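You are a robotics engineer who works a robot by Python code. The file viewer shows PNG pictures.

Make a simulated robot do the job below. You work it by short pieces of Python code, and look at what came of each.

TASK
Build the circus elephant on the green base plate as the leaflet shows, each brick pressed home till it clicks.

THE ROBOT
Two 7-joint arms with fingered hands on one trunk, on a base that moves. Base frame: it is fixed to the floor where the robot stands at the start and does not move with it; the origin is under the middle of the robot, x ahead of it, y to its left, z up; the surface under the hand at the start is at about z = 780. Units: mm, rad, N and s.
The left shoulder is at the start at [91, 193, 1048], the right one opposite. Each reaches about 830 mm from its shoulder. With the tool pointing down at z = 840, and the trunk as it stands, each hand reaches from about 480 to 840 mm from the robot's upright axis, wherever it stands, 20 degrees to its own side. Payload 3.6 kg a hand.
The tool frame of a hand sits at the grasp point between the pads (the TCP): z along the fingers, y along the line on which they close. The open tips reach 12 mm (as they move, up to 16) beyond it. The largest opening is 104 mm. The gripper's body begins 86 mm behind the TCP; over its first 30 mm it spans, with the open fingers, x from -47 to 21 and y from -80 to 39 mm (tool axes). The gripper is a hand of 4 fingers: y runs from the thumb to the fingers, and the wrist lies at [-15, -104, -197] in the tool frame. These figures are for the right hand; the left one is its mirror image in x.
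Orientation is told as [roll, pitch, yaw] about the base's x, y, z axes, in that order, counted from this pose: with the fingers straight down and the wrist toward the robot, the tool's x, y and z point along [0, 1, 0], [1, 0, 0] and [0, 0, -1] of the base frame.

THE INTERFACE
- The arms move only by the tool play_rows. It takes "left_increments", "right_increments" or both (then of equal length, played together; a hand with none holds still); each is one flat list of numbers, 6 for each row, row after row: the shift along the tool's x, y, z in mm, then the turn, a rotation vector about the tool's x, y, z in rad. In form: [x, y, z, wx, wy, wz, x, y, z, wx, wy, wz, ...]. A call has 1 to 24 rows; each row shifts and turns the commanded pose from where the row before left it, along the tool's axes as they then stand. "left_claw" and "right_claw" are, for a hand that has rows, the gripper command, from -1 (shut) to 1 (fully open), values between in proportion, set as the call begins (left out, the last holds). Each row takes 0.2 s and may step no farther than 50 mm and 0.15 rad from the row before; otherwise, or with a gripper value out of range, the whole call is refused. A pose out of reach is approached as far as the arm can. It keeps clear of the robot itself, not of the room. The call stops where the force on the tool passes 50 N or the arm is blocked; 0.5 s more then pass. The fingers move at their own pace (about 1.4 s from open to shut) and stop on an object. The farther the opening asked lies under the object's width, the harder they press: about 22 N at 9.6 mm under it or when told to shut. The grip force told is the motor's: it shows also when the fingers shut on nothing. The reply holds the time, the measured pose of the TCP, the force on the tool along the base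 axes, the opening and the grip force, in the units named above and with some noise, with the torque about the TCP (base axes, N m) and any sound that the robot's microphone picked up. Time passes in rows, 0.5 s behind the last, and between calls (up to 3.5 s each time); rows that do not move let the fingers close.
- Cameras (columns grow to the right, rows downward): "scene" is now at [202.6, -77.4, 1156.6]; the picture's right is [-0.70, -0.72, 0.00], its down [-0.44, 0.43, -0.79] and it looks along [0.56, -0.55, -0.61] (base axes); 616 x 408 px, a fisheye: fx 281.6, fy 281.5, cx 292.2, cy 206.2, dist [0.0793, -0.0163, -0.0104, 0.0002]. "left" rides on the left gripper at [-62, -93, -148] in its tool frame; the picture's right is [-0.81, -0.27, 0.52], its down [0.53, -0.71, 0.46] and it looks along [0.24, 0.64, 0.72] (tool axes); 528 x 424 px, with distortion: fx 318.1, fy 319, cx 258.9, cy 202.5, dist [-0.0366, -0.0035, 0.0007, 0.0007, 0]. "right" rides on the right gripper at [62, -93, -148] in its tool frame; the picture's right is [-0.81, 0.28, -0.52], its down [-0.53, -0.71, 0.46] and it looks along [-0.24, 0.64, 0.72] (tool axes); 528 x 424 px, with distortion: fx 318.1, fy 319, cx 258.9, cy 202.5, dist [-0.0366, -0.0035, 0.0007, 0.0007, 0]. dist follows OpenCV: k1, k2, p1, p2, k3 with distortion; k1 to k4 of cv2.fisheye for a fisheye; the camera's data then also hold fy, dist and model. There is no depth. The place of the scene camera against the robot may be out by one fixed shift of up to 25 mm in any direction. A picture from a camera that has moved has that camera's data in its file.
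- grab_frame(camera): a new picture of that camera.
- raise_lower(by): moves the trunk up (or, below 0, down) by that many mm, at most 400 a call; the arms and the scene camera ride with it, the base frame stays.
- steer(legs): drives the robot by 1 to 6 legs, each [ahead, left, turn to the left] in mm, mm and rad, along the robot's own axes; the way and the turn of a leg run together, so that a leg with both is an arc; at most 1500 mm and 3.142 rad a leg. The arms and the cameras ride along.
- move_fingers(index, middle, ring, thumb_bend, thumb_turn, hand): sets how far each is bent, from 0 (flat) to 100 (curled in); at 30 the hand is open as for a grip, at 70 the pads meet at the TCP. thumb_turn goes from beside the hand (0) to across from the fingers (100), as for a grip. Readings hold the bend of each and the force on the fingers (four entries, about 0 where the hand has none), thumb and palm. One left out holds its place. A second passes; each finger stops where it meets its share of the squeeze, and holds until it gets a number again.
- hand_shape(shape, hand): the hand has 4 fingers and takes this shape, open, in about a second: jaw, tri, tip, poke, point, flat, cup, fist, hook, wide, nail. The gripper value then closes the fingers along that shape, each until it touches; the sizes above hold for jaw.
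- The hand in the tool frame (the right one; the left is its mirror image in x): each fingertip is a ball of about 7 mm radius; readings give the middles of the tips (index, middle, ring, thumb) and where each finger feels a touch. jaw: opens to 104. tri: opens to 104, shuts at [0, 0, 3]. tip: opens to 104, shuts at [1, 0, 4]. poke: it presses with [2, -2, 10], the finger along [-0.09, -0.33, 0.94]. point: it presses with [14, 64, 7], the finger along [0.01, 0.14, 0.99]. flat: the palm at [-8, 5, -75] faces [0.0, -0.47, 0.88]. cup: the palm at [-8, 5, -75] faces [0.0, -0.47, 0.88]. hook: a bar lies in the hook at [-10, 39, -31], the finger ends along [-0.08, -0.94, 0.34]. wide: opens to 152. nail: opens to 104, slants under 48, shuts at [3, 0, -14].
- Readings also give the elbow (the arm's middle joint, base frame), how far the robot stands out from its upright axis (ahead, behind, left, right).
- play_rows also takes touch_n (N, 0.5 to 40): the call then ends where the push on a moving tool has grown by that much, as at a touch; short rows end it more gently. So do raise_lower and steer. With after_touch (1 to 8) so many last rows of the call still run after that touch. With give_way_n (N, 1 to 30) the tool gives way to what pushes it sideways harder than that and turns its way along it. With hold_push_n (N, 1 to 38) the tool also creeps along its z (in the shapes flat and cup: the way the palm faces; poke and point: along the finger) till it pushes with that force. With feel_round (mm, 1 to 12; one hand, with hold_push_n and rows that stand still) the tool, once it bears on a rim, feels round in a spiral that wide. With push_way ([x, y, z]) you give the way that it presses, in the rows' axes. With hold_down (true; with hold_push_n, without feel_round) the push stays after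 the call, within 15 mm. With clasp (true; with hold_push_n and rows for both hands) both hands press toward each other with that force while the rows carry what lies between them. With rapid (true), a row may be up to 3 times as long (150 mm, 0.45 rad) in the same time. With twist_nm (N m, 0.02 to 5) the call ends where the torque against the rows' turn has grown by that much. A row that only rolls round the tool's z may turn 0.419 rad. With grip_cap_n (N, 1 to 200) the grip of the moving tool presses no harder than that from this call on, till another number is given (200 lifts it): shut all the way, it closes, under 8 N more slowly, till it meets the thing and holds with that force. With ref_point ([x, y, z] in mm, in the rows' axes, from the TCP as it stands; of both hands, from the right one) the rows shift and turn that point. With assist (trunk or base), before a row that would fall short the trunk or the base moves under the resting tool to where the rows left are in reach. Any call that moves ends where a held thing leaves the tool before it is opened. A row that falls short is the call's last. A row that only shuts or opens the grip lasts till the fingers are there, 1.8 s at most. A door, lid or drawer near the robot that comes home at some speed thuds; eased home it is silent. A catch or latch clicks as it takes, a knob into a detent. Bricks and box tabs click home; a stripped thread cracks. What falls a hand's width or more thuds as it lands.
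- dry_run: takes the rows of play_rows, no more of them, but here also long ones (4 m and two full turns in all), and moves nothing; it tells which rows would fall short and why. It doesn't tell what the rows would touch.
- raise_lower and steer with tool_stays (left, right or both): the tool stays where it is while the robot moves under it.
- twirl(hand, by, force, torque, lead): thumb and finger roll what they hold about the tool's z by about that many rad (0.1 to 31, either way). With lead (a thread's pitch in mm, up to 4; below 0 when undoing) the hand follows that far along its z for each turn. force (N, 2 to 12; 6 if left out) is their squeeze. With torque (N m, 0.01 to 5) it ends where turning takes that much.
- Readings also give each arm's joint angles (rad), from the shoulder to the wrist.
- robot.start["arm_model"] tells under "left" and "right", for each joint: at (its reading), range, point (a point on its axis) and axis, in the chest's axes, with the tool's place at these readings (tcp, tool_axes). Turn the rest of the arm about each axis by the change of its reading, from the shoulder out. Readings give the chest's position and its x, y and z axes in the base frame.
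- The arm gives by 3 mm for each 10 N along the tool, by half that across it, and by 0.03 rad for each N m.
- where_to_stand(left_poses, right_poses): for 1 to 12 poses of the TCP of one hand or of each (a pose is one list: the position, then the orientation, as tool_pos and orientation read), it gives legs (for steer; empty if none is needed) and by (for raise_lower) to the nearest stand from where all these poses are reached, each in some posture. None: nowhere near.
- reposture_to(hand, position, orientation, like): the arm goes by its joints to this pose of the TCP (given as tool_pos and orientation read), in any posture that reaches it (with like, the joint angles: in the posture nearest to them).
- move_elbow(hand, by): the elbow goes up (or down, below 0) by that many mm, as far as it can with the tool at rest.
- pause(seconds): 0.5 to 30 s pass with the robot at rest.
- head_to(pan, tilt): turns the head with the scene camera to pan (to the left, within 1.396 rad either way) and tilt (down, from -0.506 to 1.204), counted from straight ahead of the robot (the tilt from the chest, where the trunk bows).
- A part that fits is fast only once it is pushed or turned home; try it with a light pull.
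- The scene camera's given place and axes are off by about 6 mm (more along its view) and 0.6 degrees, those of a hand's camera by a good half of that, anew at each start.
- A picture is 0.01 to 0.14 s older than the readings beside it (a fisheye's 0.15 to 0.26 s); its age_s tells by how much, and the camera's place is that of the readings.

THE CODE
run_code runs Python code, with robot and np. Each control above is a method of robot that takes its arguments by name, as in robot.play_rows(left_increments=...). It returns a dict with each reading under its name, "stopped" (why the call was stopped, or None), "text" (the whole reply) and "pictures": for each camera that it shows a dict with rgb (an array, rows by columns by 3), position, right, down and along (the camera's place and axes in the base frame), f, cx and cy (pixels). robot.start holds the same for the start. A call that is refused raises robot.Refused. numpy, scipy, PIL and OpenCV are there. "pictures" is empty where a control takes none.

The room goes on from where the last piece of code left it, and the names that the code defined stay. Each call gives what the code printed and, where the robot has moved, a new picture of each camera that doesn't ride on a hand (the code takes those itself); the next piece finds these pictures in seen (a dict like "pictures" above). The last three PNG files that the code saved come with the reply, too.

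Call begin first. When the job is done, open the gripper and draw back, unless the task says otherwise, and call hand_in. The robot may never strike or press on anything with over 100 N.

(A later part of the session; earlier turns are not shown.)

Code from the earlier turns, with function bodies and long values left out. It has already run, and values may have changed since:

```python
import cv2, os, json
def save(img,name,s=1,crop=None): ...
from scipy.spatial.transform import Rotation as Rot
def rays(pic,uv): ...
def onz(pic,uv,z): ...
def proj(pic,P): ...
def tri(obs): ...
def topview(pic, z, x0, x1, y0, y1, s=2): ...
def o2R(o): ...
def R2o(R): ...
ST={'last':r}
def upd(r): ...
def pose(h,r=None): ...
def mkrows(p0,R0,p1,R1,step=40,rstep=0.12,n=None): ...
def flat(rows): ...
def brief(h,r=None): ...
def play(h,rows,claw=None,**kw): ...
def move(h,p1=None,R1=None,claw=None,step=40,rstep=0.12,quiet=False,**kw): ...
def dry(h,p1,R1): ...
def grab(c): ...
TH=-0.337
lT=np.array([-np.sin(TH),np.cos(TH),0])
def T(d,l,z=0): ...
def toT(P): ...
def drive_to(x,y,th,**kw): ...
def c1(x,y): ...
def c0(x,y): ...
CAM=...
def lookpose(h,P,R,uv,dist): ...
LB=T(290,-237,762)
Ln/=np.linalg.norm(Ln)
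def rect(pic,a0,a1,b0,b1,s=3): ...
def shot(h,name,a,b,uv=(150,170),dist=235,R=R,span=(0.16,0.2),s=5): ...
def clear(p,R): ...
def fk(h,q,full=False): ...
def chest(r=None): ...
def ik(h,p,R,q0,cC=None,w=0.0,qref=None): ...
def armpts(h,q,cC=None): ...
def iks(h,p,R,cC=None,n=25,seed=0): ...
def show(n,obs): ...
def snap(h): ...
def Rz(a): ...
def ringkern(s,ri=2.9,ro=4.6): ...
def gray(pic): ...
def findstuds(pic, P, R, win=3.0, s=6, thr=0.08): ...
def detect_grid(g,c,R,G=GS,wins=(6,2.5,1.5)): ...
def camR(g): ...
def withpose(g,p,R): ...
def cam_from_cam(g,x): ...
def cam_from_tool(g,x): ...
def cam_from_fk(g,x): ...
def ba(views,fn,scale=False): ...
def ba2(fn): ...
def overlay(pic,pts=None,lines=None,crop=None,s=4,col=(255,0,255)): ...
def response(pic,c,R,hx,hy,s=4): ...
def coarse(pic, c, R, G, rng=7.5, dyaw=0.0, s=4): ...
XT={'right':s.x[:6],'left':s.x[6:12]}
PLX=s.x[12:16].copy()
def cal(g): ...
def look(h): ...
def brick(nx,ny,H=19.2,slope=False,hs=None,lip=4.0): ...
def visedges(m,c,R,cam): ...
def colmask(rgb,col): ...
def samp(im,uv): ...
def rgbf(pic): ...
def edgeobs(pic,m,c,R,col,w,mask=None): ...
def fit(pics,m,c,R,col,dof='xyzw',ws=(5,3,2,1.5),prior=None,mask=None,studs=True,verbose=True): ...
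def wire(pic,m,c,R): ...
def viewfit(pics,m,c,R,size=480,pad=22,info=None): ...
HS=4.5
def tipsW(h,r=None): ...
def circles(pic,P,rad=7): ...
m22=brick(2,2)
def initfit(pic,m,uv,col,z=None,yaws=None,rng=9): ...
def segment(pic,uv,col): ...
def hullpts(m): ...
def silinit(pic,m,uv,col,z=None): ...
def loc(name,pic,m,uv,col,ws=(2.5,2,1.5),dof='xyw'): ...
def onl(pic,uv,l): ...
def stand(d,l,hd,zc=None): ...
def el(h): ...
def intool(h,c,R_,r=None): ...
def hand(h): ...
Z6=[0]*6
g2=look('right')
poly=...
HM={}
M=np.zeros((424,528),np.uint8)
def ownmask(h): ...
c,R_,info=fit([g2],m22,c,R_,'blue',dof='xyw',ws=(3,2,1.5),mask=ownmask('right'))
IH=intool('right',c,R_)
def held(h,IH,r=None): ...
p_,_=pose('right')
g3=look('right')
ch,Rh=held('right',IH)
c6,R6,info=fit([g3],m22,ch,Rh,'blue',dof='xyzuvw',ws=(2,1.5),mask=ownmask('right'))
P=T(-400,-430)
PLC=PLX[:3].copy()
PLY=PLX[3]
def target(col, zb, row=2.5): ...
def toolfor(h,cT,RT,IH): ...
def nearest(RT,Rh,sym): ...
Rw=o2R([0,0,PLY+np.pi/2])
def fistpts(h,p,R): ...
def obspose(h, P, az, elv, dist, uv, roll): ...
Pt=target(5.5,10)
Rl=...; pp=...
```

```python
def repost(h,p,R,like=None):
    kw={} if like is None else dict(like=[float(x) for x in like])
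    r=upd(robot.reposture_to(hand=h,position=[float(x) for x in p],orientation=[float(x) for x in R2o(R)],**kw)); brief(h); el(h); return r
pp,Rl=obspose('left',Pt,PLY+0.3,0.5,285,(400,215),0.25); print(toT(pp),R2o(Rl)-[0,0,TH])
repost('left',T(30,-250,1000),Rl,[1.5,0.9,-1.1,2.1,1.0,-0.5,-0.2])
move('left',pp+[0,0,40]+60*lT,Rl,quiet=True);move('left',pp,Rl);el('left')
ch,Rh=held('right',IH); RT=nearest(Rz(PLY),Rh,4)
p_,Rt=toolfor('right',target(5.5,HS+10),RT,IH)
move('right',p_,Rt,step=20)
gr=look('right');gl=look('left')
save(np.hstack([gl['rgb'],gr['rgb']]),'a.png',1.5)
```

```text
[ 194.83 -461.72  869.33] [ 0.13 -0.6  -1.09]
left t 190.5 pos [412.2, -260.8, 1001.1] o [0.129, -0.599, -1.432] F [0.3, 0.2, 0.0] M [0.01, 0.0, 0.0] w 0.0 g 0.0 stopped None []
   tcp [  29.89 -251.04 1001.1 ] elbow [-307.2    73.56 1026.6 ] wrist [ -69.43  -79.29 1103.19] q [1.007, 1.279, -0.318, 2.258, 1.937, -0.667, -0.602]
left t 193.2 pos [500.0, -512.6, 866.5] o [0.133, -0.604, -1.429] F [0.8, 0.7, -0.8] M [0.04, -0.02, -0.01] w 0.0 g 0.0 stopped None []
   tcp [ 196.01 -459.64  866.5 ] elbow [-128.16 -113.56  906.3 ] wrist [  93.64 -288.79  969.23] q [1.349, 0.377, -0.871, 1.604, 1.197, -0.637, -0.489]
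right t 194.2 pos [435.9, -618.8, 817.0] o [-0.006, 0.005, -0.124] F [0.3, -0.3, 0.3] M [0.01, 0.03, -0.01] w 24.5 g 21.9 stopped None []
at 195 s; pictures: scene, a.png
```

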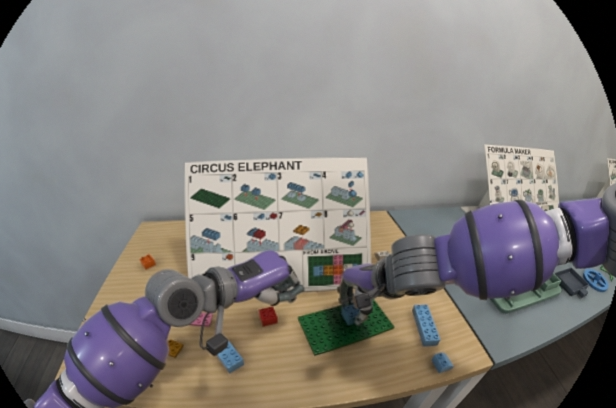

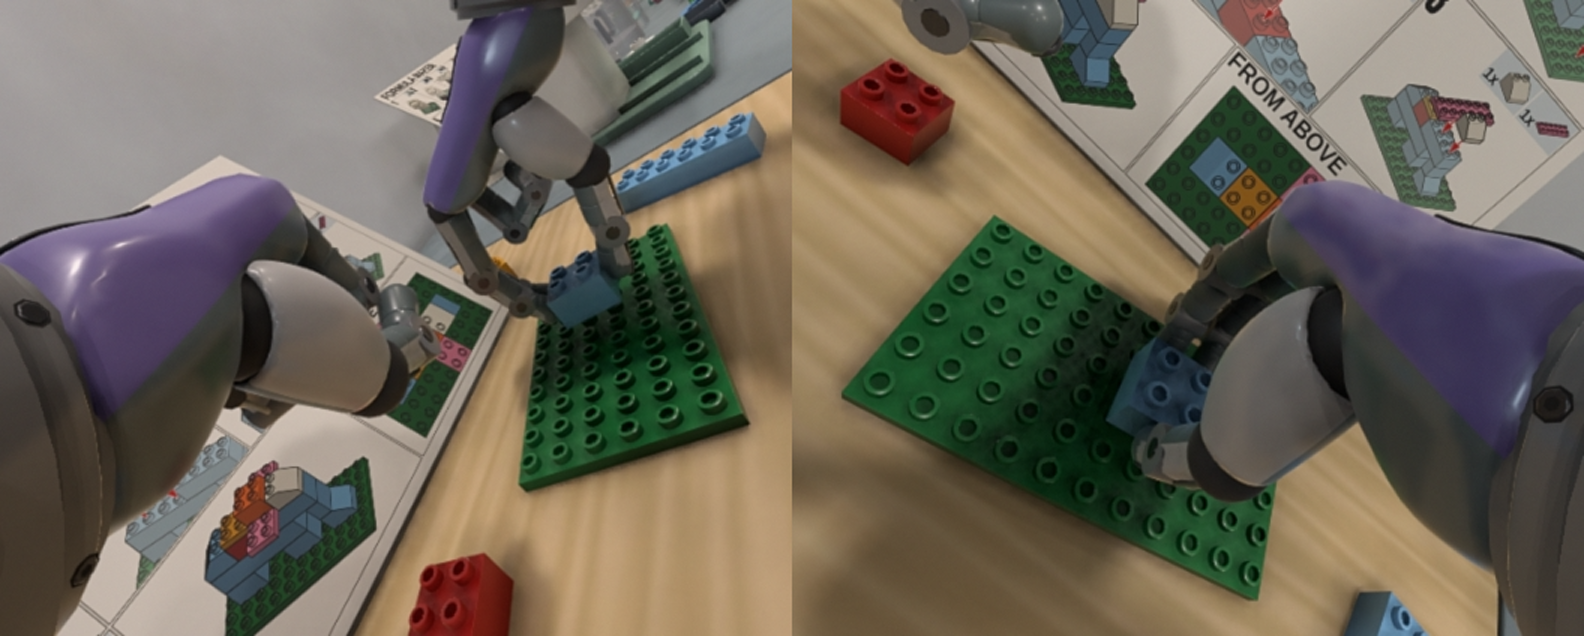

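```python
mPL=brick(11,6,H=6.4); m22=brick(2,2)
def plate0(): return PLC-[0,0,6.4+HS],Rz(PLY)
def anchor(pic,verbose=True,mask=None):
    c0,R0_=plate0()
    c,R_,sc=coarse(pic,c0,R0_,mPL['S'],rng=6)
    c,R_,info=fit([pic],mPL,c,R_,'green',dof='xyzuvw',ws=(2.5,1.5,1.2),prior=(3,0.012),verbose=False,mask=mask)
    if verbose: print('  plate in',pic['h'],c-c0,(Rot.from_matrix(R_@R0_.T).as_rotvec()*1000).round(1),info['ne'],info['ns'],'med %.2f'%info['med'])
    D=R0_@R_.T
    q=withpose(pic,c0+D@(pic['position']-c),D@camR(pic)); q['D']=(D,c0-D@c)
    return q
def err(c,R_,cT,RT):
    e=Rz(PLY).T@(c-cT); w=Rz(PLY).T@Rot.from_matrix(R_@RT.T).as_rotvec()
    return e,w
def perr(c,R_,cT,RT,s=''):
    e,w=err(c,R_,cT,RT); print('  ERR',s,e,'rot mrad',(w*1000).round(0))
ar=anchor(gr);al=anchor(gl)
ch,Rh=held('right',IH); D,t=ar['D']; ch,Rh=D@ch+t,D@Rh
cT=target(5.5,0); perr(ch,Rh,cT,RT,'own prior')
c,R_,info=fit([ar],m22,ch,Rh,'blue',dof='xyzuvw',ws=(2.5,1.5),mask=ownmask('right'),verbose=False);perr(c,R_,cT,RT,'own')
c,R_,info=fit([al],m22,ch,Rh,'blue',dof='xyzuvw',ws=(3,2,1.5),verbose=False);perr(c,R_,cT,RT,'left')
c,R_,info=fit([ar,al],m22,ch,Rh,'blue',dof='xyzuvw',ws=(3,2,1.5),mask=ownmask('right'));perr(c,R_,cT,RT,'both')
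save(np.vstack([viewfit([ar,al],m22,c,R_,size=600),viewfit([ar,al],mPL,*plate0(),size=600,pad=3)]),'a.png')
```

```text
plate in right [-0.87  0.55  1.32] [-1.4  0.1  0.1] [311] [44] med 0.09
  plate in left [-0.11  2.92 -2.02] [ -4.8  11.6 -18.7] [25] [41] med 0.24
  ERR own prior [ 0.88 -2.13 15.24] rot mrad [-1. -2. -4.]
  ERR own [ 1.72 -0.83 13.01] rot mrad [-0. 14. -5.]
  ERR left [ 9.65  1.23 11.24] rot mrad [ 2. 38. 59.]
fit [ 436.92 -619.43  798.84] rpy [0.005, 0.014, -0.135] [56, 32] [4, 0] med 0.11 sd [0.22 0.16 0.25 0.12 0.14 0.11]
  ERR both [ 1.27 -2.13 14.61] rot mrad [-14.   5.  -8.]
at 195 s; pictures: a.png
```

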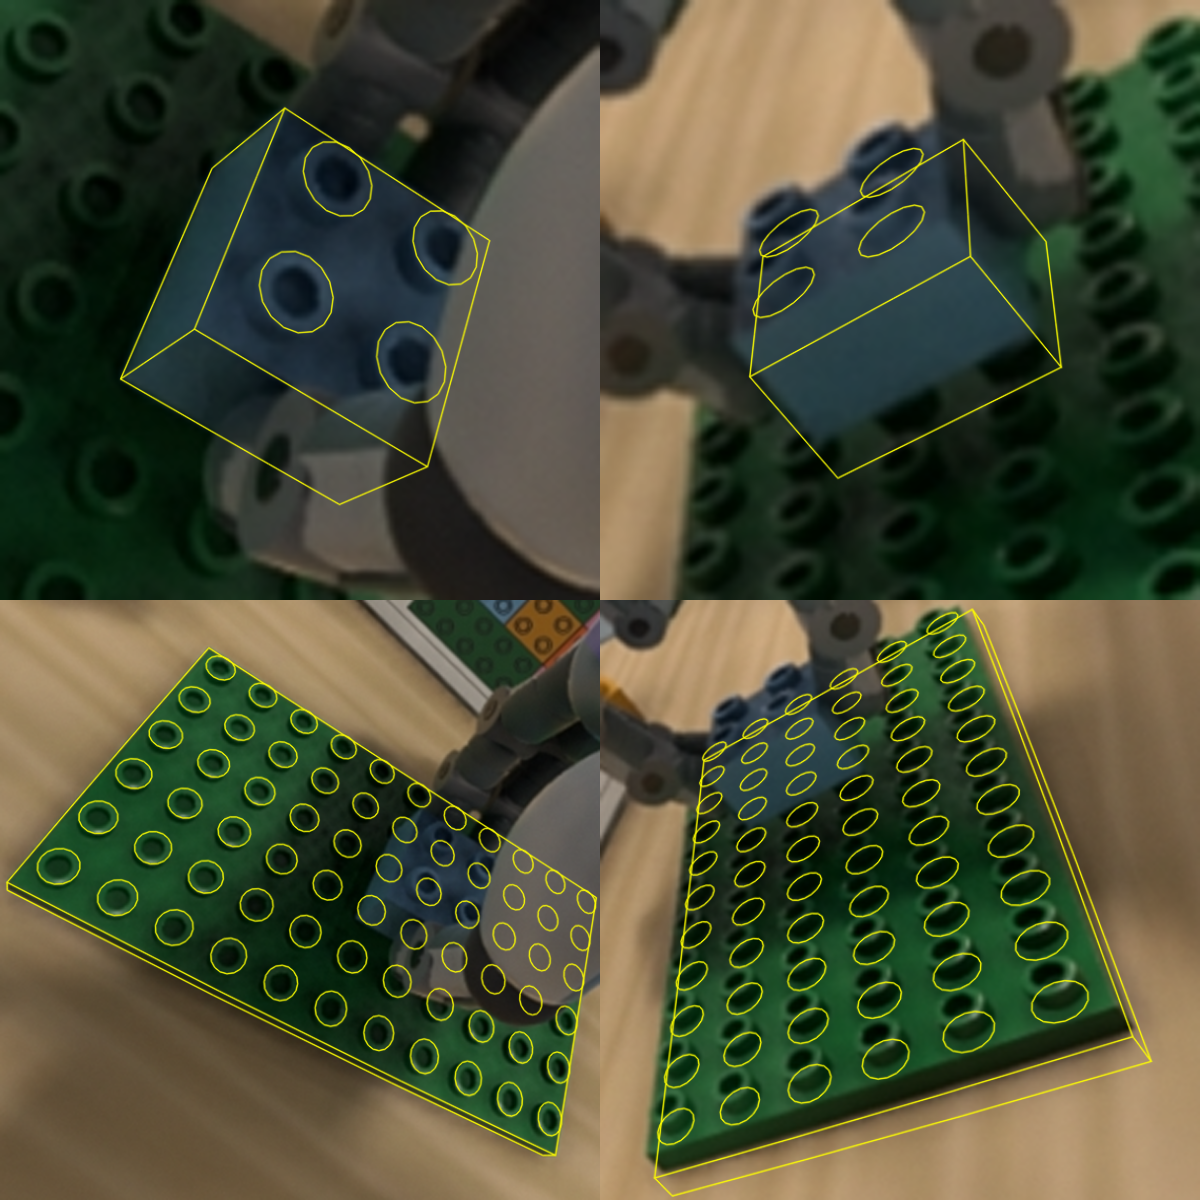

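```python
def anchor(pic,verbose=True,mask=None):
    c0,R0_=plate0()
    c,R_,info=fit([pic],mPL,c0,R0_,'green',dof='xyzuvw',ws=(8,5,3),prior=(1.5,0.005),verbose=False,mask=mask,studs=False)
    c,R_,info=fit([pic],mPL,c,R_,'green',dof='xyzuvw',ws=(2,1.5,1.2),prior=(3,0.012),verbose=False,mask=mask)
    if verbose: print('  plate in',pic['h'],c-c0,(Rot.from_matrix(R_@R0_.T).as_rotvec()*1000).round(1),info['ne'],info['ns'],'med %.2f'%info['med'])
    D=R0_@R_.T
    q=withpose(pic,c0+D@(pic['position']-c),D@camR(pic)); q['D']=(D,c0-D@c)
    return q
ar=anchor(gr);al=anchor(gl)
c,R_,info=fit([al],m22,ch,Rh,'blue',dof='xyzuvw',ws=(3,2,1.5),verbose=False);perr(c,R_,cT,RT,'left')
c,R_,info=fit([ar,al],m22,ch,Rh,'blue',dof='xyzuvw',ws=(3,2,1.5),mask=ownmask('right'));perr(c,R_,cT,RT,'both')
save(np.vstack([viewfit([ar,al],m22,c,R_,size=600),viewfit([ar,al],mPL,*plate0(),size=600,pad=3)]),'a.png')
```

```text
plate in right [-0.88  0.55  1.32] [-1.4  0.1  0.1] [306] [44] med 0.08
  plate in left [ 0.76 -0.65  0.73] [ 1.8 -0.7 -1.4] [243] [48] med 0.15
  ERR left [ 2.69 -2.05 14.95] rot mrad [-16.   7.  -7.]
fit [ 436.37 -619.07  799.92] rpy [0.007, 0.017, -0.139] [65, 95] [4, 4] med 0.15 sd [0.13 0.11 0.12 0.11 0.1  0.11]
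  ERR both [ 0.98 -2.72 15.7 ] rot mrad [-17.   7. -12.]
at 195 s; pictures: a.png
```

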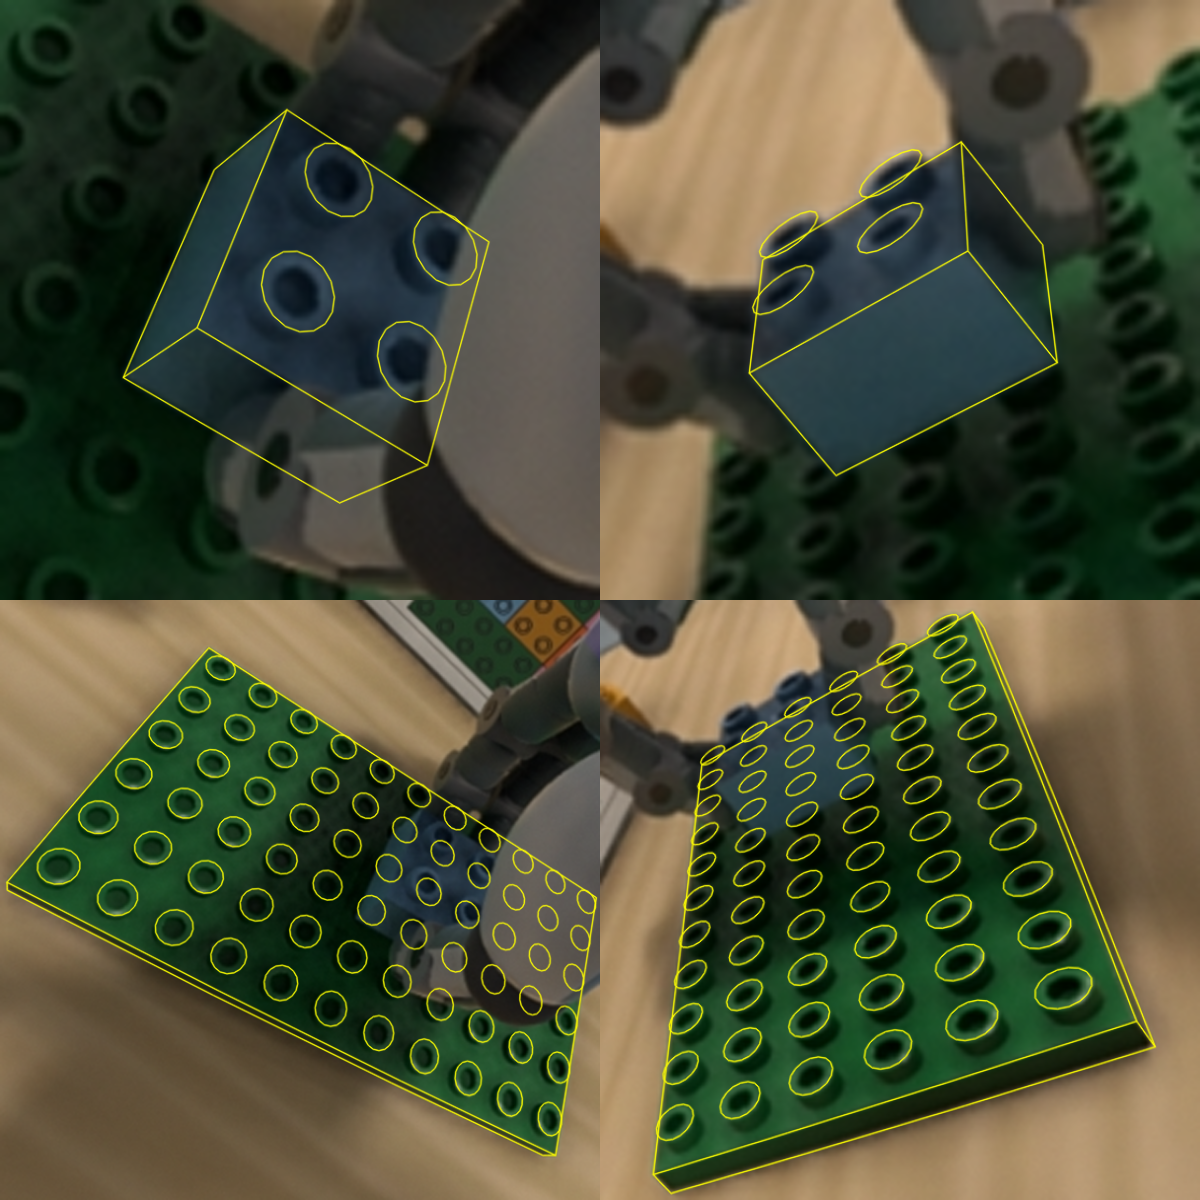

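```python
def measure(h,m,col,cT,RT,dof='xyzw',obs=True,img=None,ws=(2.5,1.5,1.2),mask=None):
    o='left' if h=='right' else 'right'
    g=look(h); a=anchor(g); pics=[a]
    if obs:
        go=dict(grab(o)); go['r']=ST['last'];go['h']=o; pics.append(anchor(cal(go)))
    ch,Rh=held(h,IH); D,t=a['D']; ch,Rh=D@ch+t,D@Rh
    perr(ch,Rh,cT,RT,'prior')
    mk=mask or ownmask(h)
    c6,R6,info=fit(pics,m,ch,Rh,col,dof='xyzuvw',ws=ws,mask=mk,verbose=False);perr(c6,R6,cT,RT,'6dof ')
    c,R_,info=fit(pics,m,ch,Rh,col,dof=dof,ws=ws,mask=mk,verbose=False);perr(c,R_,cT,RT,'fit   %s %s %.2f'%(info['ne'],info['ns'],info['med']))
    if img: save(np.vstack([viewfit(pics,m,c,R_,size=520,pad=28),viewfit(pics,dict(m,E={},S=m['S']),c,R_,size=520,pad=45)]) if False else viewfit(pics,m,c,R_,size=640,pad=28),img)
    ST['pics']=pics
    return c,R_
def correct(h,c,R_,cT,RT,n=2,**kw):
    # relative move that takes the held brick from (c,R_) to (cT,RT)
    p_,Rt=pose(h); ch,Rh=held(h,IH); dR=RT@R_.T
    p1=ch+(cT-c)-dR@(ch-p_)
    rows=mkrows(p_,Rt,p1,dR@Rt,n=max(n,int(np.linalg.norm(p1-p_)/15)+1))
    return play(h,rows,**kw)
cT=target(5.5,0)
c,R_=measure('right',m22,'blue',cT,RT)
correct('right',c,R_,cT+[0,0,7],RT); brief('right')
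c,R_=measure('right',m22,'blue',cT,RT,img='a.png')
```

```text
plate in right [-0.89  0.63  1.31] [-1.7  0.   0.3] [310] [44] med 0.09
  plate in left [ 1.68 -3.51 -0.52] [ -8.8  13.4 -14.3] [286] [17] med 0.14
  ERR prior [ 0.96 -2.1  15.25] rot mrad [-1. -1. -4.]
  ERR 6dof  [ 0.89 -3.46 16.1 ] rot mrad [-26.   2. -14.]
  ERR fit   [40, 78] [4, 3] 0.17 [ 1.12 -3.05 15.93] rot mrad [-1. -1.  7.]
right t 196.5 pos [441.5, -618.3, 805.6] o [-0.004, 0.002, -0.134] F [1.2, -0.2, 0.3] M [-0.03, 0.0, -0.02] w 24.5 g 21.8 stopped None []
  plate in right [ 1.44 -0.17 -1.06] [-1.7 -1.4 -0.8] [295] [43] med 0.10
  plate in left [ 0.71 -0.71  0.71] [ 1.2 -0.3 -2.1] [242] [46] med 0.15
  ERR prior [-0.77  1.03  6.02] rot mrad [ -2.  -0. -12.]
  ERR 6dof  [-0.59  0.55  6.36] rot mrad [-17.   8. -18.]
  ERR fit   [57, 80] [4, 4] 0.17 [-0.5   0.82  6.36] rot mrad [ -2.  -0. -18.]
at 197 s; pictures: scene, a.png
```

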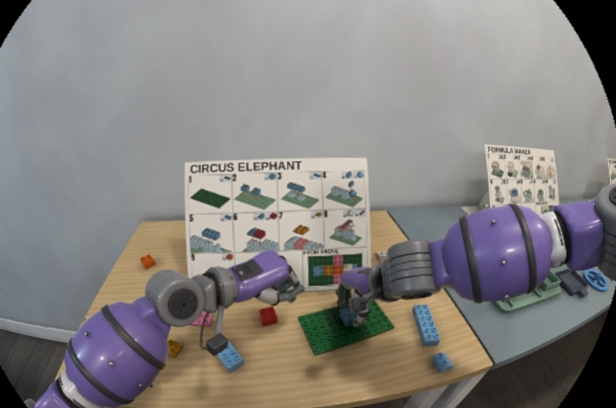

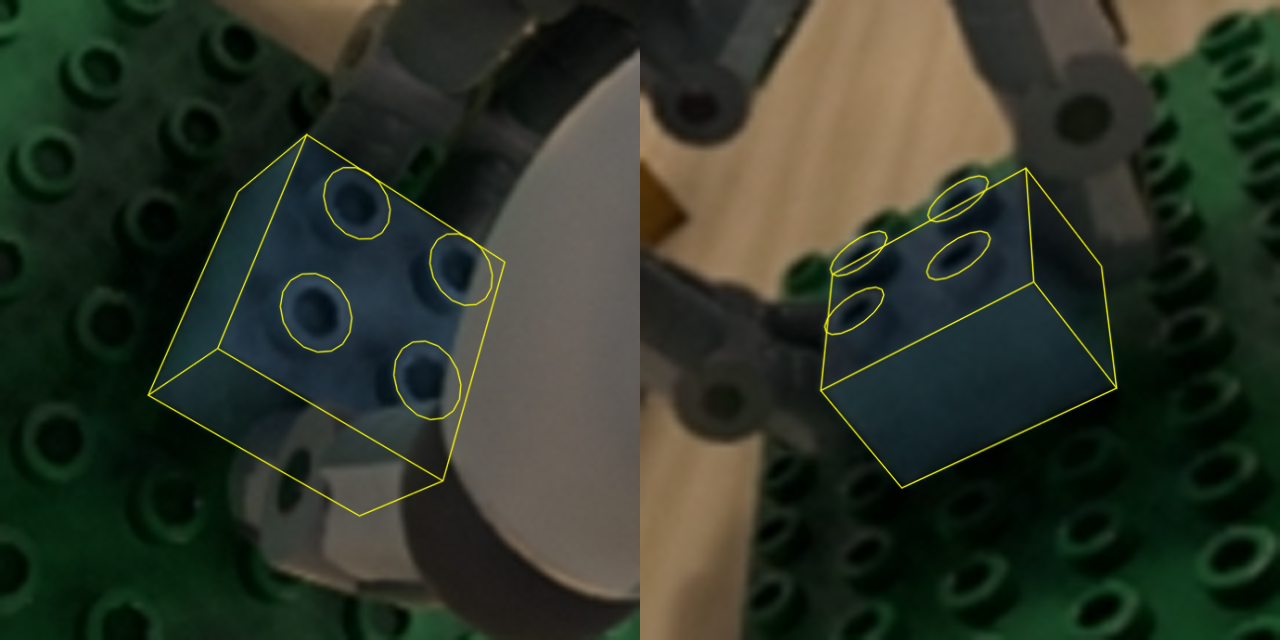

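```python
sC=ba2(cam_from_cam); sF=ba2(cam_from_fk)
def cal(g):
    h=g['h'];k=0 if h=='right' else 6
    a=cam_from_tool(g,XT[h]); b=cam_from_cam(g,sC.x[k:k+6]); f=cam_from_fk(g,sF.x[k:k+6])
    p=(a['position']+b['position']+(PLX[:3]-sC.x[12:15])+f['position']+(PLX[:3]-sF.x[12:15]))/3
    R=Rot.from_matrix([camR(a),camR(b),camR(f)]).mean().as_matrix()
    q=withpose(g,p,R); q['toolcam']=(a['position'],camR(a)); return q
def toolpose(pic):
    # pose of the tool that goes with this picture's camera pose
    h=pic['h'];c=CAM[h];Rc=camR(c);x=XT[h]
    Rt=camR(pic)@(Rc@Rot.from_rotvec(x[3:6]).as_matrix()).T
    return pic['position']-Rt@(c['p']+Rc@x[:3]),Rt
def anchor(pic,verbose=True,mask=None):
    c0,R0_=plate0(); best=None
    for ws,pr in [((4,3),(1.5,0.005)),((8,5,3),(1.5,0.005)),((6,4,3),(0.7,0.002)),((12,8,5,3),(1,0.002))]:
        c,R_,info=fit([pic],mPL,c0,R0_,'green',dof='xyz',ws=ws,prior=pr,verbose=False,mask=mask,studs=False)
        c,R_,info=fit([pic],mPL,c,R_,'green',dof='xyzuvw',ws=(2.5,1.5,1.2),prior=(3,0.008),verbose=False,mask=mask)
        sc=info['ns'][0]*4+info['ne'][0]
        if best is None or sc>best[0]: best=(sc,c,R_,info)
        if np.linalg.norm(Rot.from_matrix(R_@R0_.T).as_rotvec())<0.006 and info['ns'][0]>=12 and info['ne'][0]>80: best=(sc,c,R_,info);break
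    sc,c,R_,info=best
    if verbose: print('  plate in',pic['h'],c-c0,(Rot.from_matrix(R_@R0_.T).as_rotvec()*1000).round(1),info['ne'],info['ns'],'med %.2f'%info['med'])
    D=R0_@R_.T
    q=withpose(pic,c0+D@(pic['position']-c),D@camR(pic)); q['D']=(D,c0-D@c)
    return q
def measure(h,m,col,cT,RT,dof='xyzw',obs=True,img=None,ws=(2.5,1.5,1.2),mask=None,pmask=None):
    o='left' if h=='right' else 'right'
    g=look(h); a=anchor(g,mask=pmask); pics=[a]
    if obs:
        go=dict(grab(o)); go['r']=ST['last'];go['h']=o; pics.append(anchor(cal(go),mask=pmask))
    p_,Rt=toolpose(a); ch,Rh=p_+Rt@IH[0],Rt@IH[1]
    perr(ch,Rh,cT,RT,'prior')
    mk=mask or ownmask(h)
    c6,R6,info=fit(pics,m,ch,Rh,col,dof='xyzuvw',ws=ws,mask=mk,verbose=False);perr(c6,R6,cT,RT,'6dof ')
    c,R_,info=fit(pics,m,ch,Rh,col,dof=dof,ws=ws,mask=mk,verbose=False);perr(c,R_,cT,RT,'fit   %s %s %.2f'%(info['ne'],info['ns'],info['med']))
    if img: save(viewfit(pics,m,c,R_,size=640,pad=28),img)
    ST['pics']=pics; ST['m']=dict(prior=(ch,Rh),six=(c6,R6),fit=(c,R_))
    return c,R_
correct('right',c,R_,cT+[0,0,6.5],RT@Rz(-0.003))
c,R_=measure('right',m22,'blue',cT,RT)
```

```text
cam_from_cam [ 0.67 -1.06 -0.31] [-3.24  5.34  0.  ] [-5.41  0.51 -5.84] [-3.13  7.16  0.87] [ 441.98 -608.66  790.57] -1.6972 rms [0.5  0.64 0.64 0.47 0.48 0.29]
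cam_from_fk [ 1.24 -1.63 -1.53] [-4.88  5.62 -0.13] [-2.84  1.14 -5.93] [-7.24  7.61  2.11] [ 440.64 -608.88  791.83] -1.6955 rms [0.66 0.44 0.45 0.45 0.54 0.27]
  plate in right [ 0.16 -0.16 -0.56] [-0.7  0.2  1.2] [306] [43] med 0.10
  plate in left [ 0.15 -0.44  0.03] [ 0.3 -0.7 -1.3] [233] [46] med 0.15
  ERR prior [-0.22 -0.25  6.03] rot mrad [-1. -1.  2.]
  ERR 6dof  [-0.02 -0.67  6.37] rot mrad [-13.   3.  -8.]
  ERR fit   [52, 75] [4, 4] 0.13 [ 0.07 -0.43  6.35] rot mrad [-1. -1. -5.]
at 198 s; pictures: scene
```

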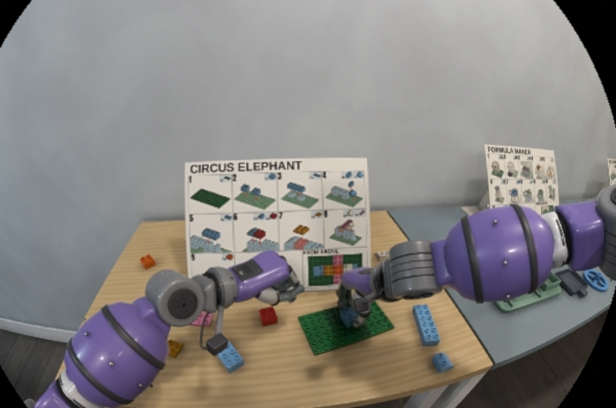

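```python
def extra(r):
    ks=[k for k in r if not(k.startswith('left') or k.startswith('right')) and k not in('text','pictures','clock','trunk travel left (down, up)','robot x, y, heading','stands out','chest position','chest axes','head pan, tilt')]
    return {k:r[k] for k in ks}
r=play('right',[[0,0.35,0.5,0,0,0]]+[[0,0,0.75,0,0,0]]*8,touch_n=5); brief('right'); print(extra(r))
c,R_=measure('right',m22,'blue',cT,RT,img='a.png'); hand('right')
```

```text
right t 200.7 pos [440.4, -618.4, 803.8] o [-0.004, 0.002, -0.119] F [-0.7, -0.4, 0.9] M [0.0, -0.01, -0.01] w 24.5 g 22.1 stopped stopped in row 9 (right hand): the force on the tool changed by as much as was asked; the commanded pose now lies on the row's line, as far along as the tool got []
{'stopped': "stopped in row 9 (right hand): the force on the tool changed by as much as was asked; the commanded pose now lies on the row's line, as far along as the tool got", 'stops so far': 1, 'stopped in row 9 (right hand)': "the force on the tool changed by as much as was asked; the commanded pose now lies on the row's line, as far along as the tool got"}
  plate in right [ 0.5   0.76 -0.17] [-0.3 -1.4  1. ] [303] [43] med 0.09
  plate in left [-0.03  0.42  0.01] [ 0.2 -1.5 -0.9] [235] [48] med 0.14
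  ERR prior [-0.24  0.72  2.81] rot mrad [-1. -1.  2.]
  ERR 6dof  [0.33 0.23 2.94] rot mrad [-15. -14.  -1.]
  ERR fit   [63, 75] [4, 4] 0.13 [0.2  0.55 2.91] rot mrad [-1. -1.  4.]
   w 24.5 g 22.3 tips [[8.7, 20.5, 3.9], [-9.7, 19.4, 4.1], [-24.7, -4.8, -66.5], [0.0, -21.3, 2.9]] ff [10.2, 10.1, 0.0, 0.0, 20.8, 0.0] F [-0.5, -0.4, 1.9] None
at 201 s; pictures: scene, a.png
```

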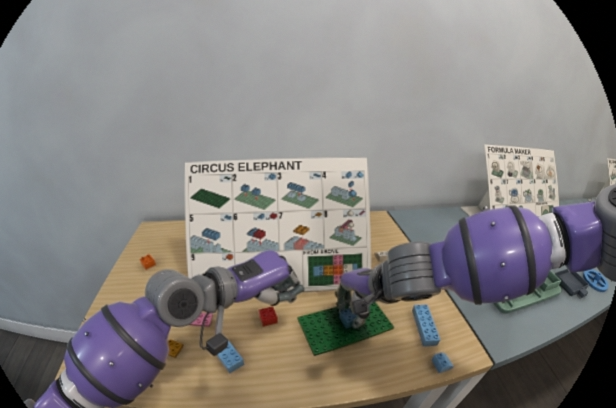

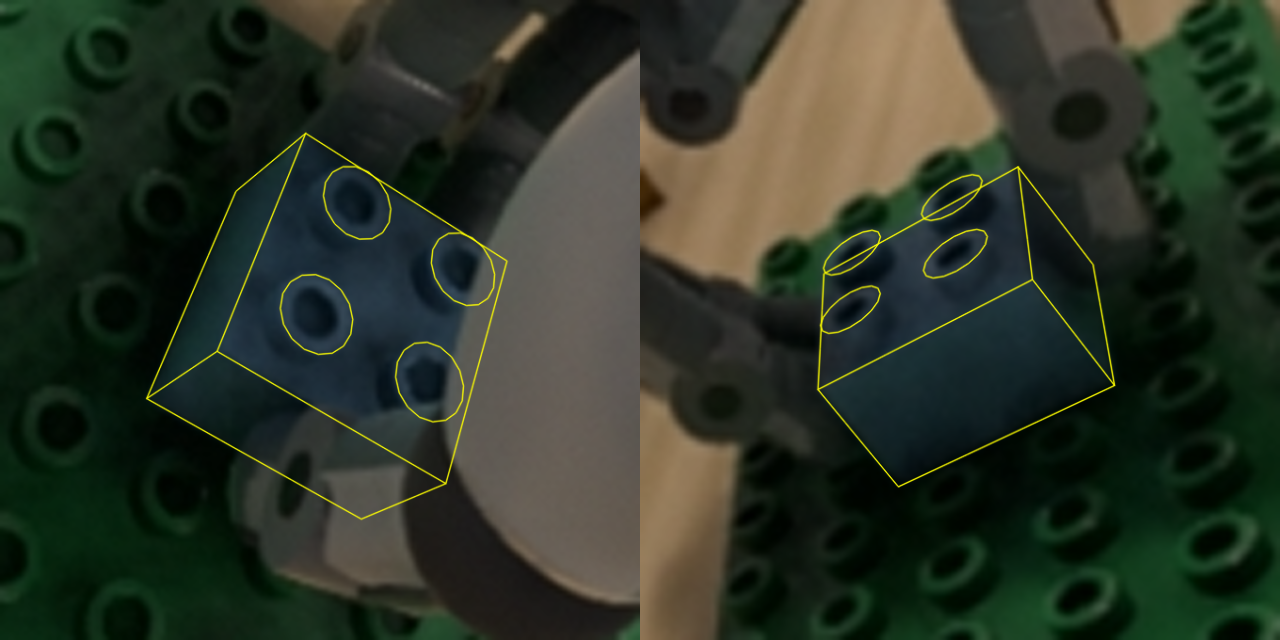

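```python
r=play('right',[Z6]*8,hold_push_n=15); brief('right'); print(extra(r),r.get('right_mean force'))
c,R_=measure('right',m22,'blue',cT,RT,img='a.png'); hand('right')
```

```text
right t 202.9 pos [441.9, -616.6, 802.8] o [-0.002, -0.006, -0.118] F [-4.4, 0.8, 13.2] M [0.06, -0.02, -0.04] w 24.5 g 21.5 stopped None []
{'stopped': None, 'stops so far': 1} [-3.46, -0.53, 12.78]
  plate in right [1.09 1.04 0.43] [-0.8 -0.9  0.5] [290] [43] med 0.10
  plate in left [-0.57  0.41  0.11] [ 0.7 -0.5  0.3] [232] [45] med 0.14
  ERR prior [-0.4   1.4   1.24] rot mrad [7. 1. 4.]
  ERR 6dof  [0.57 1.21 0.74] rot mrad [-2. -6.  5.]
  ERR fit   [60, 67] [3, 0] 0.12 [0.61 1.63 0.37] rot mrad [7. 1. 8.]
   w 24.5 g 21.8 tips [[8.4, 19.6, 3.6], [-9.6, 18.7, 3.8], [-24.7, -4.8, -66.5], [0.0, -21.3, 2.9]] ff [14.4, 9.8, 0.0, 0.0, 25.1, 0.1] F [-3.8, 0.5, 13.2] None
at 203 s; pictures: scene, a.png
```

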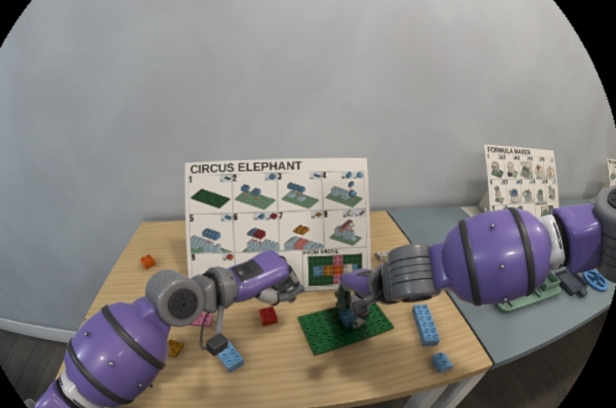

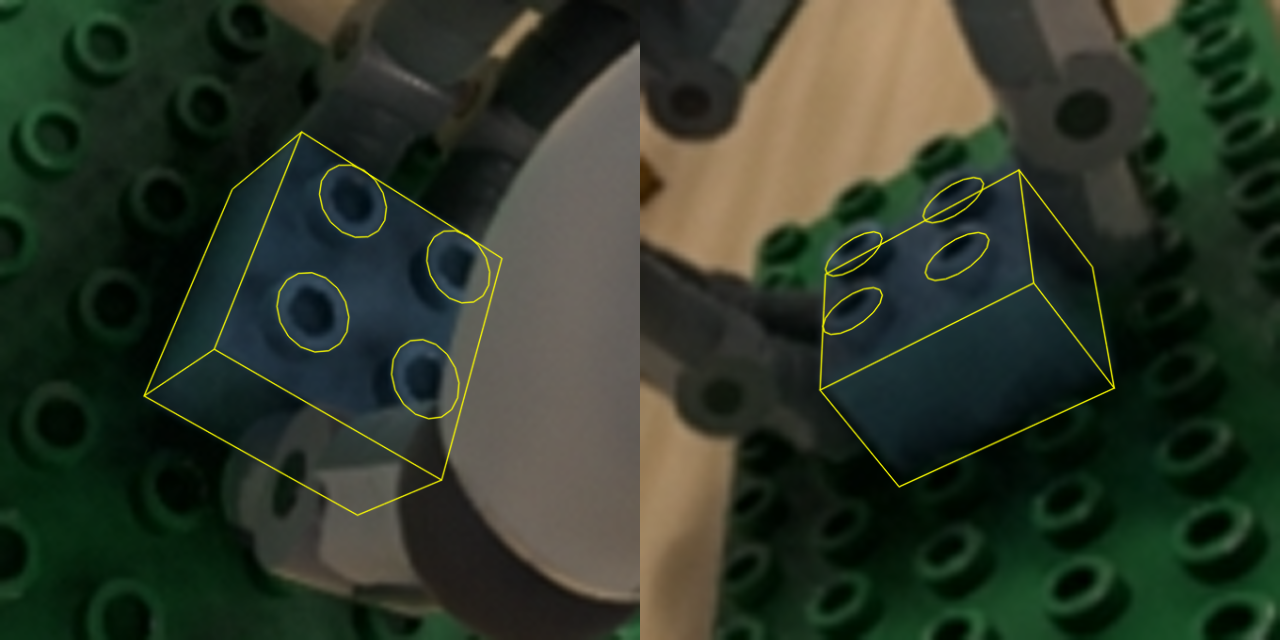

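```python
r=play('right',[[0,-0.6,0,0,0,0]]+[Z6]*11,hold_push_n=25); brief('right'); print(extra(r),r.get('right_mean force'))
c,R_=measure('right',m22,'blue',cT,RT,img='a.png'); hand('right')
```

```text
right t 206.1 pos [442.2, -616.2, 802.6] o [-0.004, -0.007, -0.121] F [-3.9, -1.3, 24.4] M [0.04, 0.14, -0.04] w 24.6 g 21.7 stopped None []
{'stopped': None, 'stops so far': 1} [-4.27, -2.03, 24.72]
  plate in right [0.66 1.35 0.04] [-1.4 -0.3  0.9] [299] [43] med 0.11
  plate in left [-0.01  0.59 -0.62] [ 0.8 -1.9  0.9] [245] [45] med 0.16
  ERR prior [-0.74  1.63  1.06] rot mrad [9. 1. 2.]
  ERR 6dof  [0.66 1.16 0.5 ] rot mrad [ -5. -11.   7.]
  ERR fit   [51, 69] [3, 0] 0.11 [0.57 1.58 0.29] rot mrad [9. 1. 6.]
   w 24.6 g 22.2 tips [[8.4, 19.6, 3.6], [-9.6, 18.7, 3.8], [-24.7, -4.8, -66.5], [-0.3, -21.4, 3.0]] ff [17.2, 9.7, 0.0, 0.0, 34.2, 0.0] F [-4.6, -2.1, 24.9] None
at 207 s; pictures: scene, a.png
```

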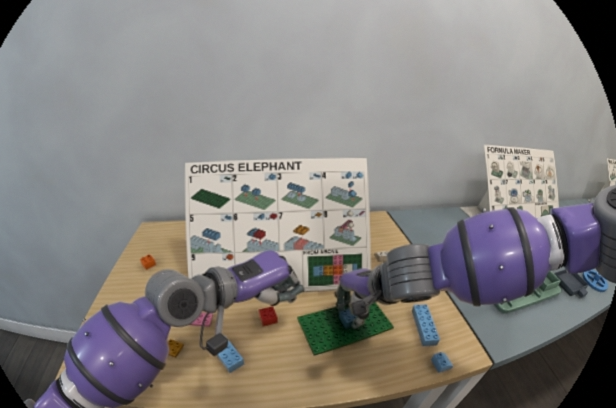

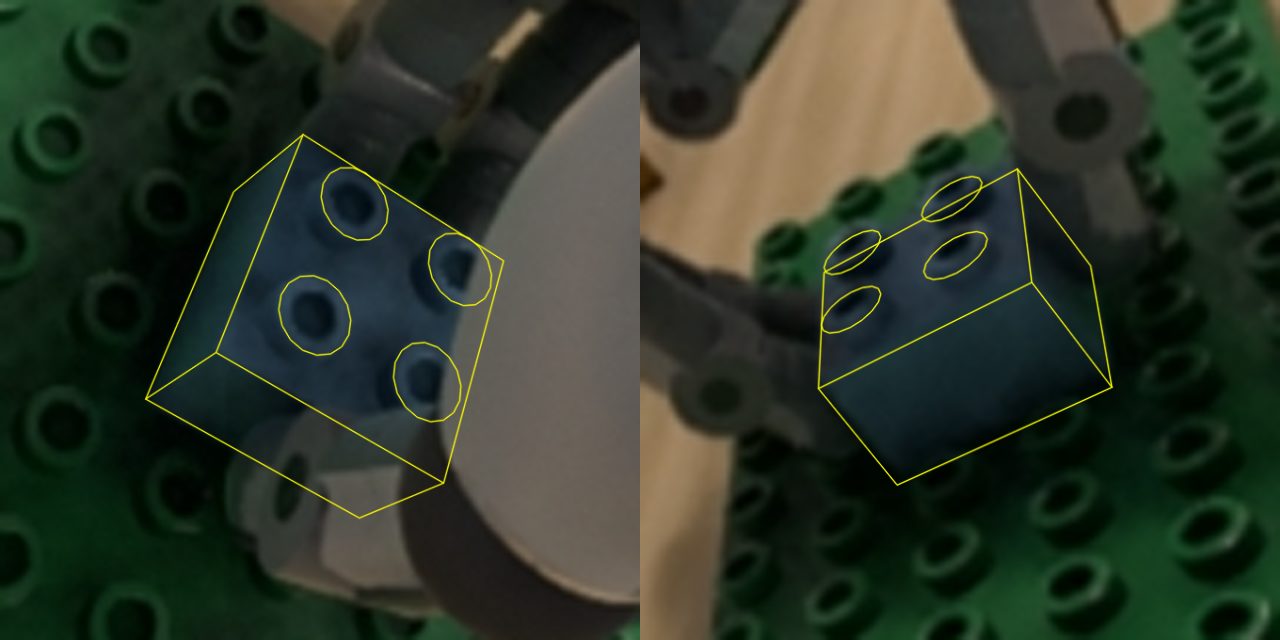

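```python
print(r['text'])
a=ST['pics'][1]['rgb'].astype(np.float32); a=np.clip(255*(a/110)**0.7,0,255).astype(np.uint8)
save(a,'a.png',9,(325,150,445,250))
```

```text
clock: 206.1
left_tool_pos: [497.8, -511.6, 867.5]
left_orientation: [0.136, -0.605, -1.427]
left_wrist_force: [0.4, -0.1, -0.8]
left_mean force: [0.09, 0.12, -0.07]
left_moment: [0.02, -0.02, -0.02]
left_width: 0.0
left_finger_force: 0.1
left_shape: fist
left_bend: [100.0, 100.0, 100.0, 86.0, 85.0]
left_finger forces: [0.0, 0.1, 0.0, 0.1, 0.0, 0.1]
left_fingertips: [[-5.2, -5.0, -58.7], [8.4, -7.4, -56.5], [25.4, -9.4, -62.3], [-20.1, 18.4, -20.7]]
left_joint angles: [1.349, 0.377, -0.871, 1.606, 1.199, -0.637, -0.489]
left_elbow: [308.5, -78.8, 906.3]
right_tool_pos: [442.2, -616.2, 802.6]
right_orientation: [-0.004, -0.007, -0.121]
right_wrist_force: [-3.9, -1.3, 24.4]
right_mean force: [-4.27, -2.03, 24.72]
right_moment: [0.04, 0.14, -0.04]
right_width: 24.6
right_finger_force: 21.7
right_shape: tri
right_bend: [61.0, 61.0, 100.0, 59.0, 100.0]
right_finger forces: [17.1, 9.7, 0.0, 0.0, 34.1, 0.1]
right_fingertips: [[8.4, 19.6, 3.6], [-9.6, 18.7, 3.8], [-24.7, -4.8, -66.5], [-0.3, -21.4, 3.0]]
right_touch: [[9.2, 17.5, 6.8], [-9.8, 14.9, 3.0], -, [-0.9, -18.5, 5.5]]
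right_joint angles: [-0.784, 2.229, 0.915, 1.916, 0.81, -0.754, 1.314]
right_elbow: [127.6, -768.0, 1134.2]
right joints allow a turn about the tool's z of: [1.396, -0.349]
trunk travel left (down, up): [-338.0, 198.0]
robot x, y, heading: [-50.8, -285.9, -0.23]
stands out: [621.0, 278.0, 363.0, 502.0]
chest position: [6.7, -300.3, 1116.4]
chest axes: [[0.8231, -0.1969, -0.5327], [0.2324, 0.9726, -0.0003], [0.5181, -0.1236, 0.8463]]
head pan, tilt: [-0.201, 0.499]
stops so far: 1
at 207 s; pictures: a.png
```

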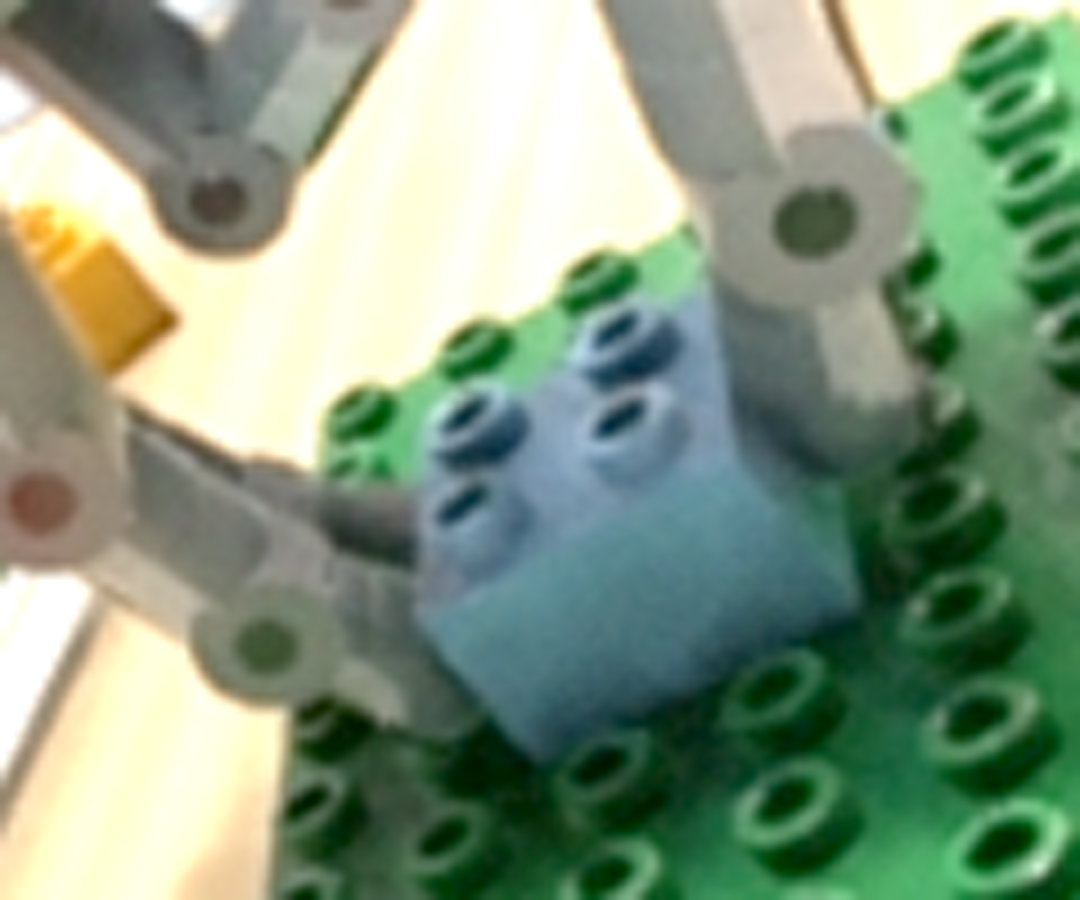

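```python
ar,al=ST['pics']; p_,Rt=toolpose(ar)
tw=p_+np.array(r['right_fingertips'])[[0,1,3]]@Rt.T
print(p_,tw-[0,0,PLC[2]])
br=dict(al); br['rgb']=np.clip(255*(al['rgb']/110.)**0.7,0,255).astype(np.uint8)
br2=dict(ar); br2['rgb']=np.clip(255*(ar['rgb']/110.)**0.7,0,255).astype(np.uint8)
save(np.hstack([overlay(br,None,circles(al,tw)+wire(al,m22,cT,RT),(335,160,435,250),8),overlay(br2,None,circles(ar,tw)+wire(ar,m22,cT,RT),(195,215,295,305),8)]),'a.png')
```

```text
[ 440.44 -618.4   801.98] [[ 460.93 -612.41    9.78]
 [ 457.88 -630.17    9.6 ]
 [ 419.18 -616.14   10.11]]
at 207 s; pictures: a.png
```

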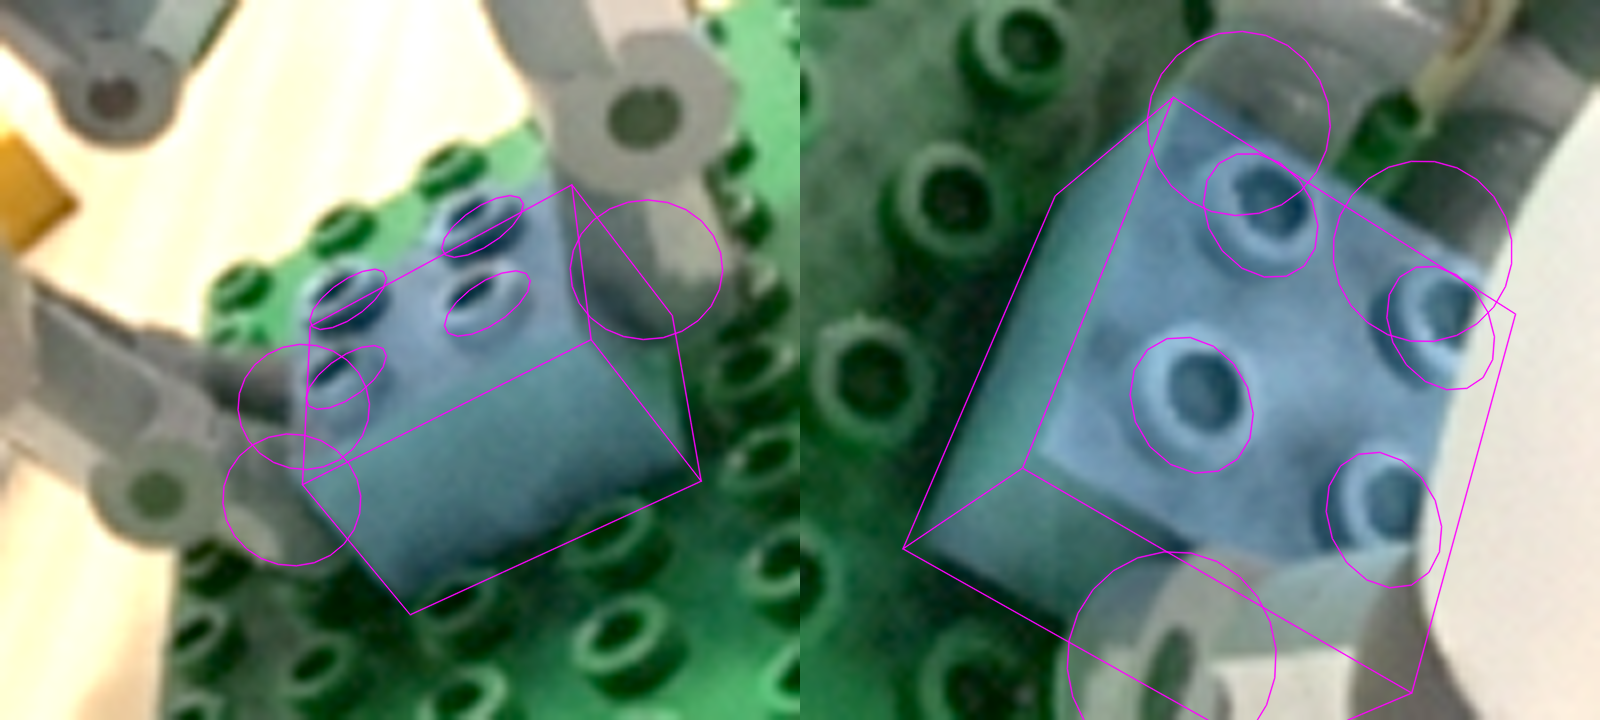

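```python
r=play('right',[[0,-0.4,-2.5,0,0,0]]*3); brief('right'); print(extra(r))
r=play('right',[Z6]*4,claw=-0.15); hand('right'); print(extra(r))
r=play('right',[[0,0,-6,0,0,0]]*2); brief('right')
def seat(m,col,cT,RT,img='a.png',hs=('right','left'),c0=None,mask=None,pmask=None,ws=(3,2,1.5)):
    r=upd(robot.pause(seconds=0.5)); pics=[]
    for h in hs:
        go=dict(grab(h)); go['r']=r;go['h']=h; pics.append(anchor(cal(go),mask=pmask))
    c,R_,info=fit(pics,m,cT+[0,0,1] if c0 is None else c0,RT,col,dof='xyzuvw',ws=ws,mask=mask,verbose=False);perr(c,R_,cT,RT,'seat %s %s %.2f'%(info['ne'],info['ns'],info['med']))
    ST['pics']=pics
    if img: save(viewfit([bright(p) for p in pics],m,cT,RT,size=640,pad=20),img)
    return c,R_
def bright(p,top=150.):
    b=dict(p); b['rgb']=np.clip(255*(p['rgb']/top)**0.75,0,255).astype(np.uint8); return b
c,R_=seat(m22,'blue',cT,RT)
```

```text
right t 207.4 pos [442.1, -616.4, 802.8] o [-0.004, -0.007, -0.12] F [2.2, -0.8, 9.1] M [0.01, -0.1, -0.01] w 24.2 g 22.2 stopped None []
{'stopped': None, 'stops so far': 1}
   w 44.1 g 0.1 tips [[8.1, 28.5, 4.7], [-8.9, 30.1, 3.9], [-25.5, -6.3, -54.5], [-0.4, -30.0, 3.2]] ff [0.1, 0.1, 0.0, 0.1, 0.0, 0.1] F [-0.7, 0.9, 0.1] None
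{'stopped': None, 'stops so far': 1}
right t 210.4 pos [436.7, -618.0, 808.5] o [0.0, 0.002, -0.117] F [1.6, 0.5, -0.2] M [-0.01, 0.02, -0.01] w 44.3 g 0.0 stopped None []
  plate in right [-1.08  0.86 -0.56] [-1.5  0.2  1.6] [297] [40] med 0.09
  plate in left [-0.57  0.76 -0.34] [ 1.1 -1.2  0.3] [219] [45] med 0.13
  ERR seat [102, 94] [4, 4] 0.11 [0.22 0.25 1.81] rot mrad [ -6. -10.   1.]
at 211 s; pictures: scene, a.png
```

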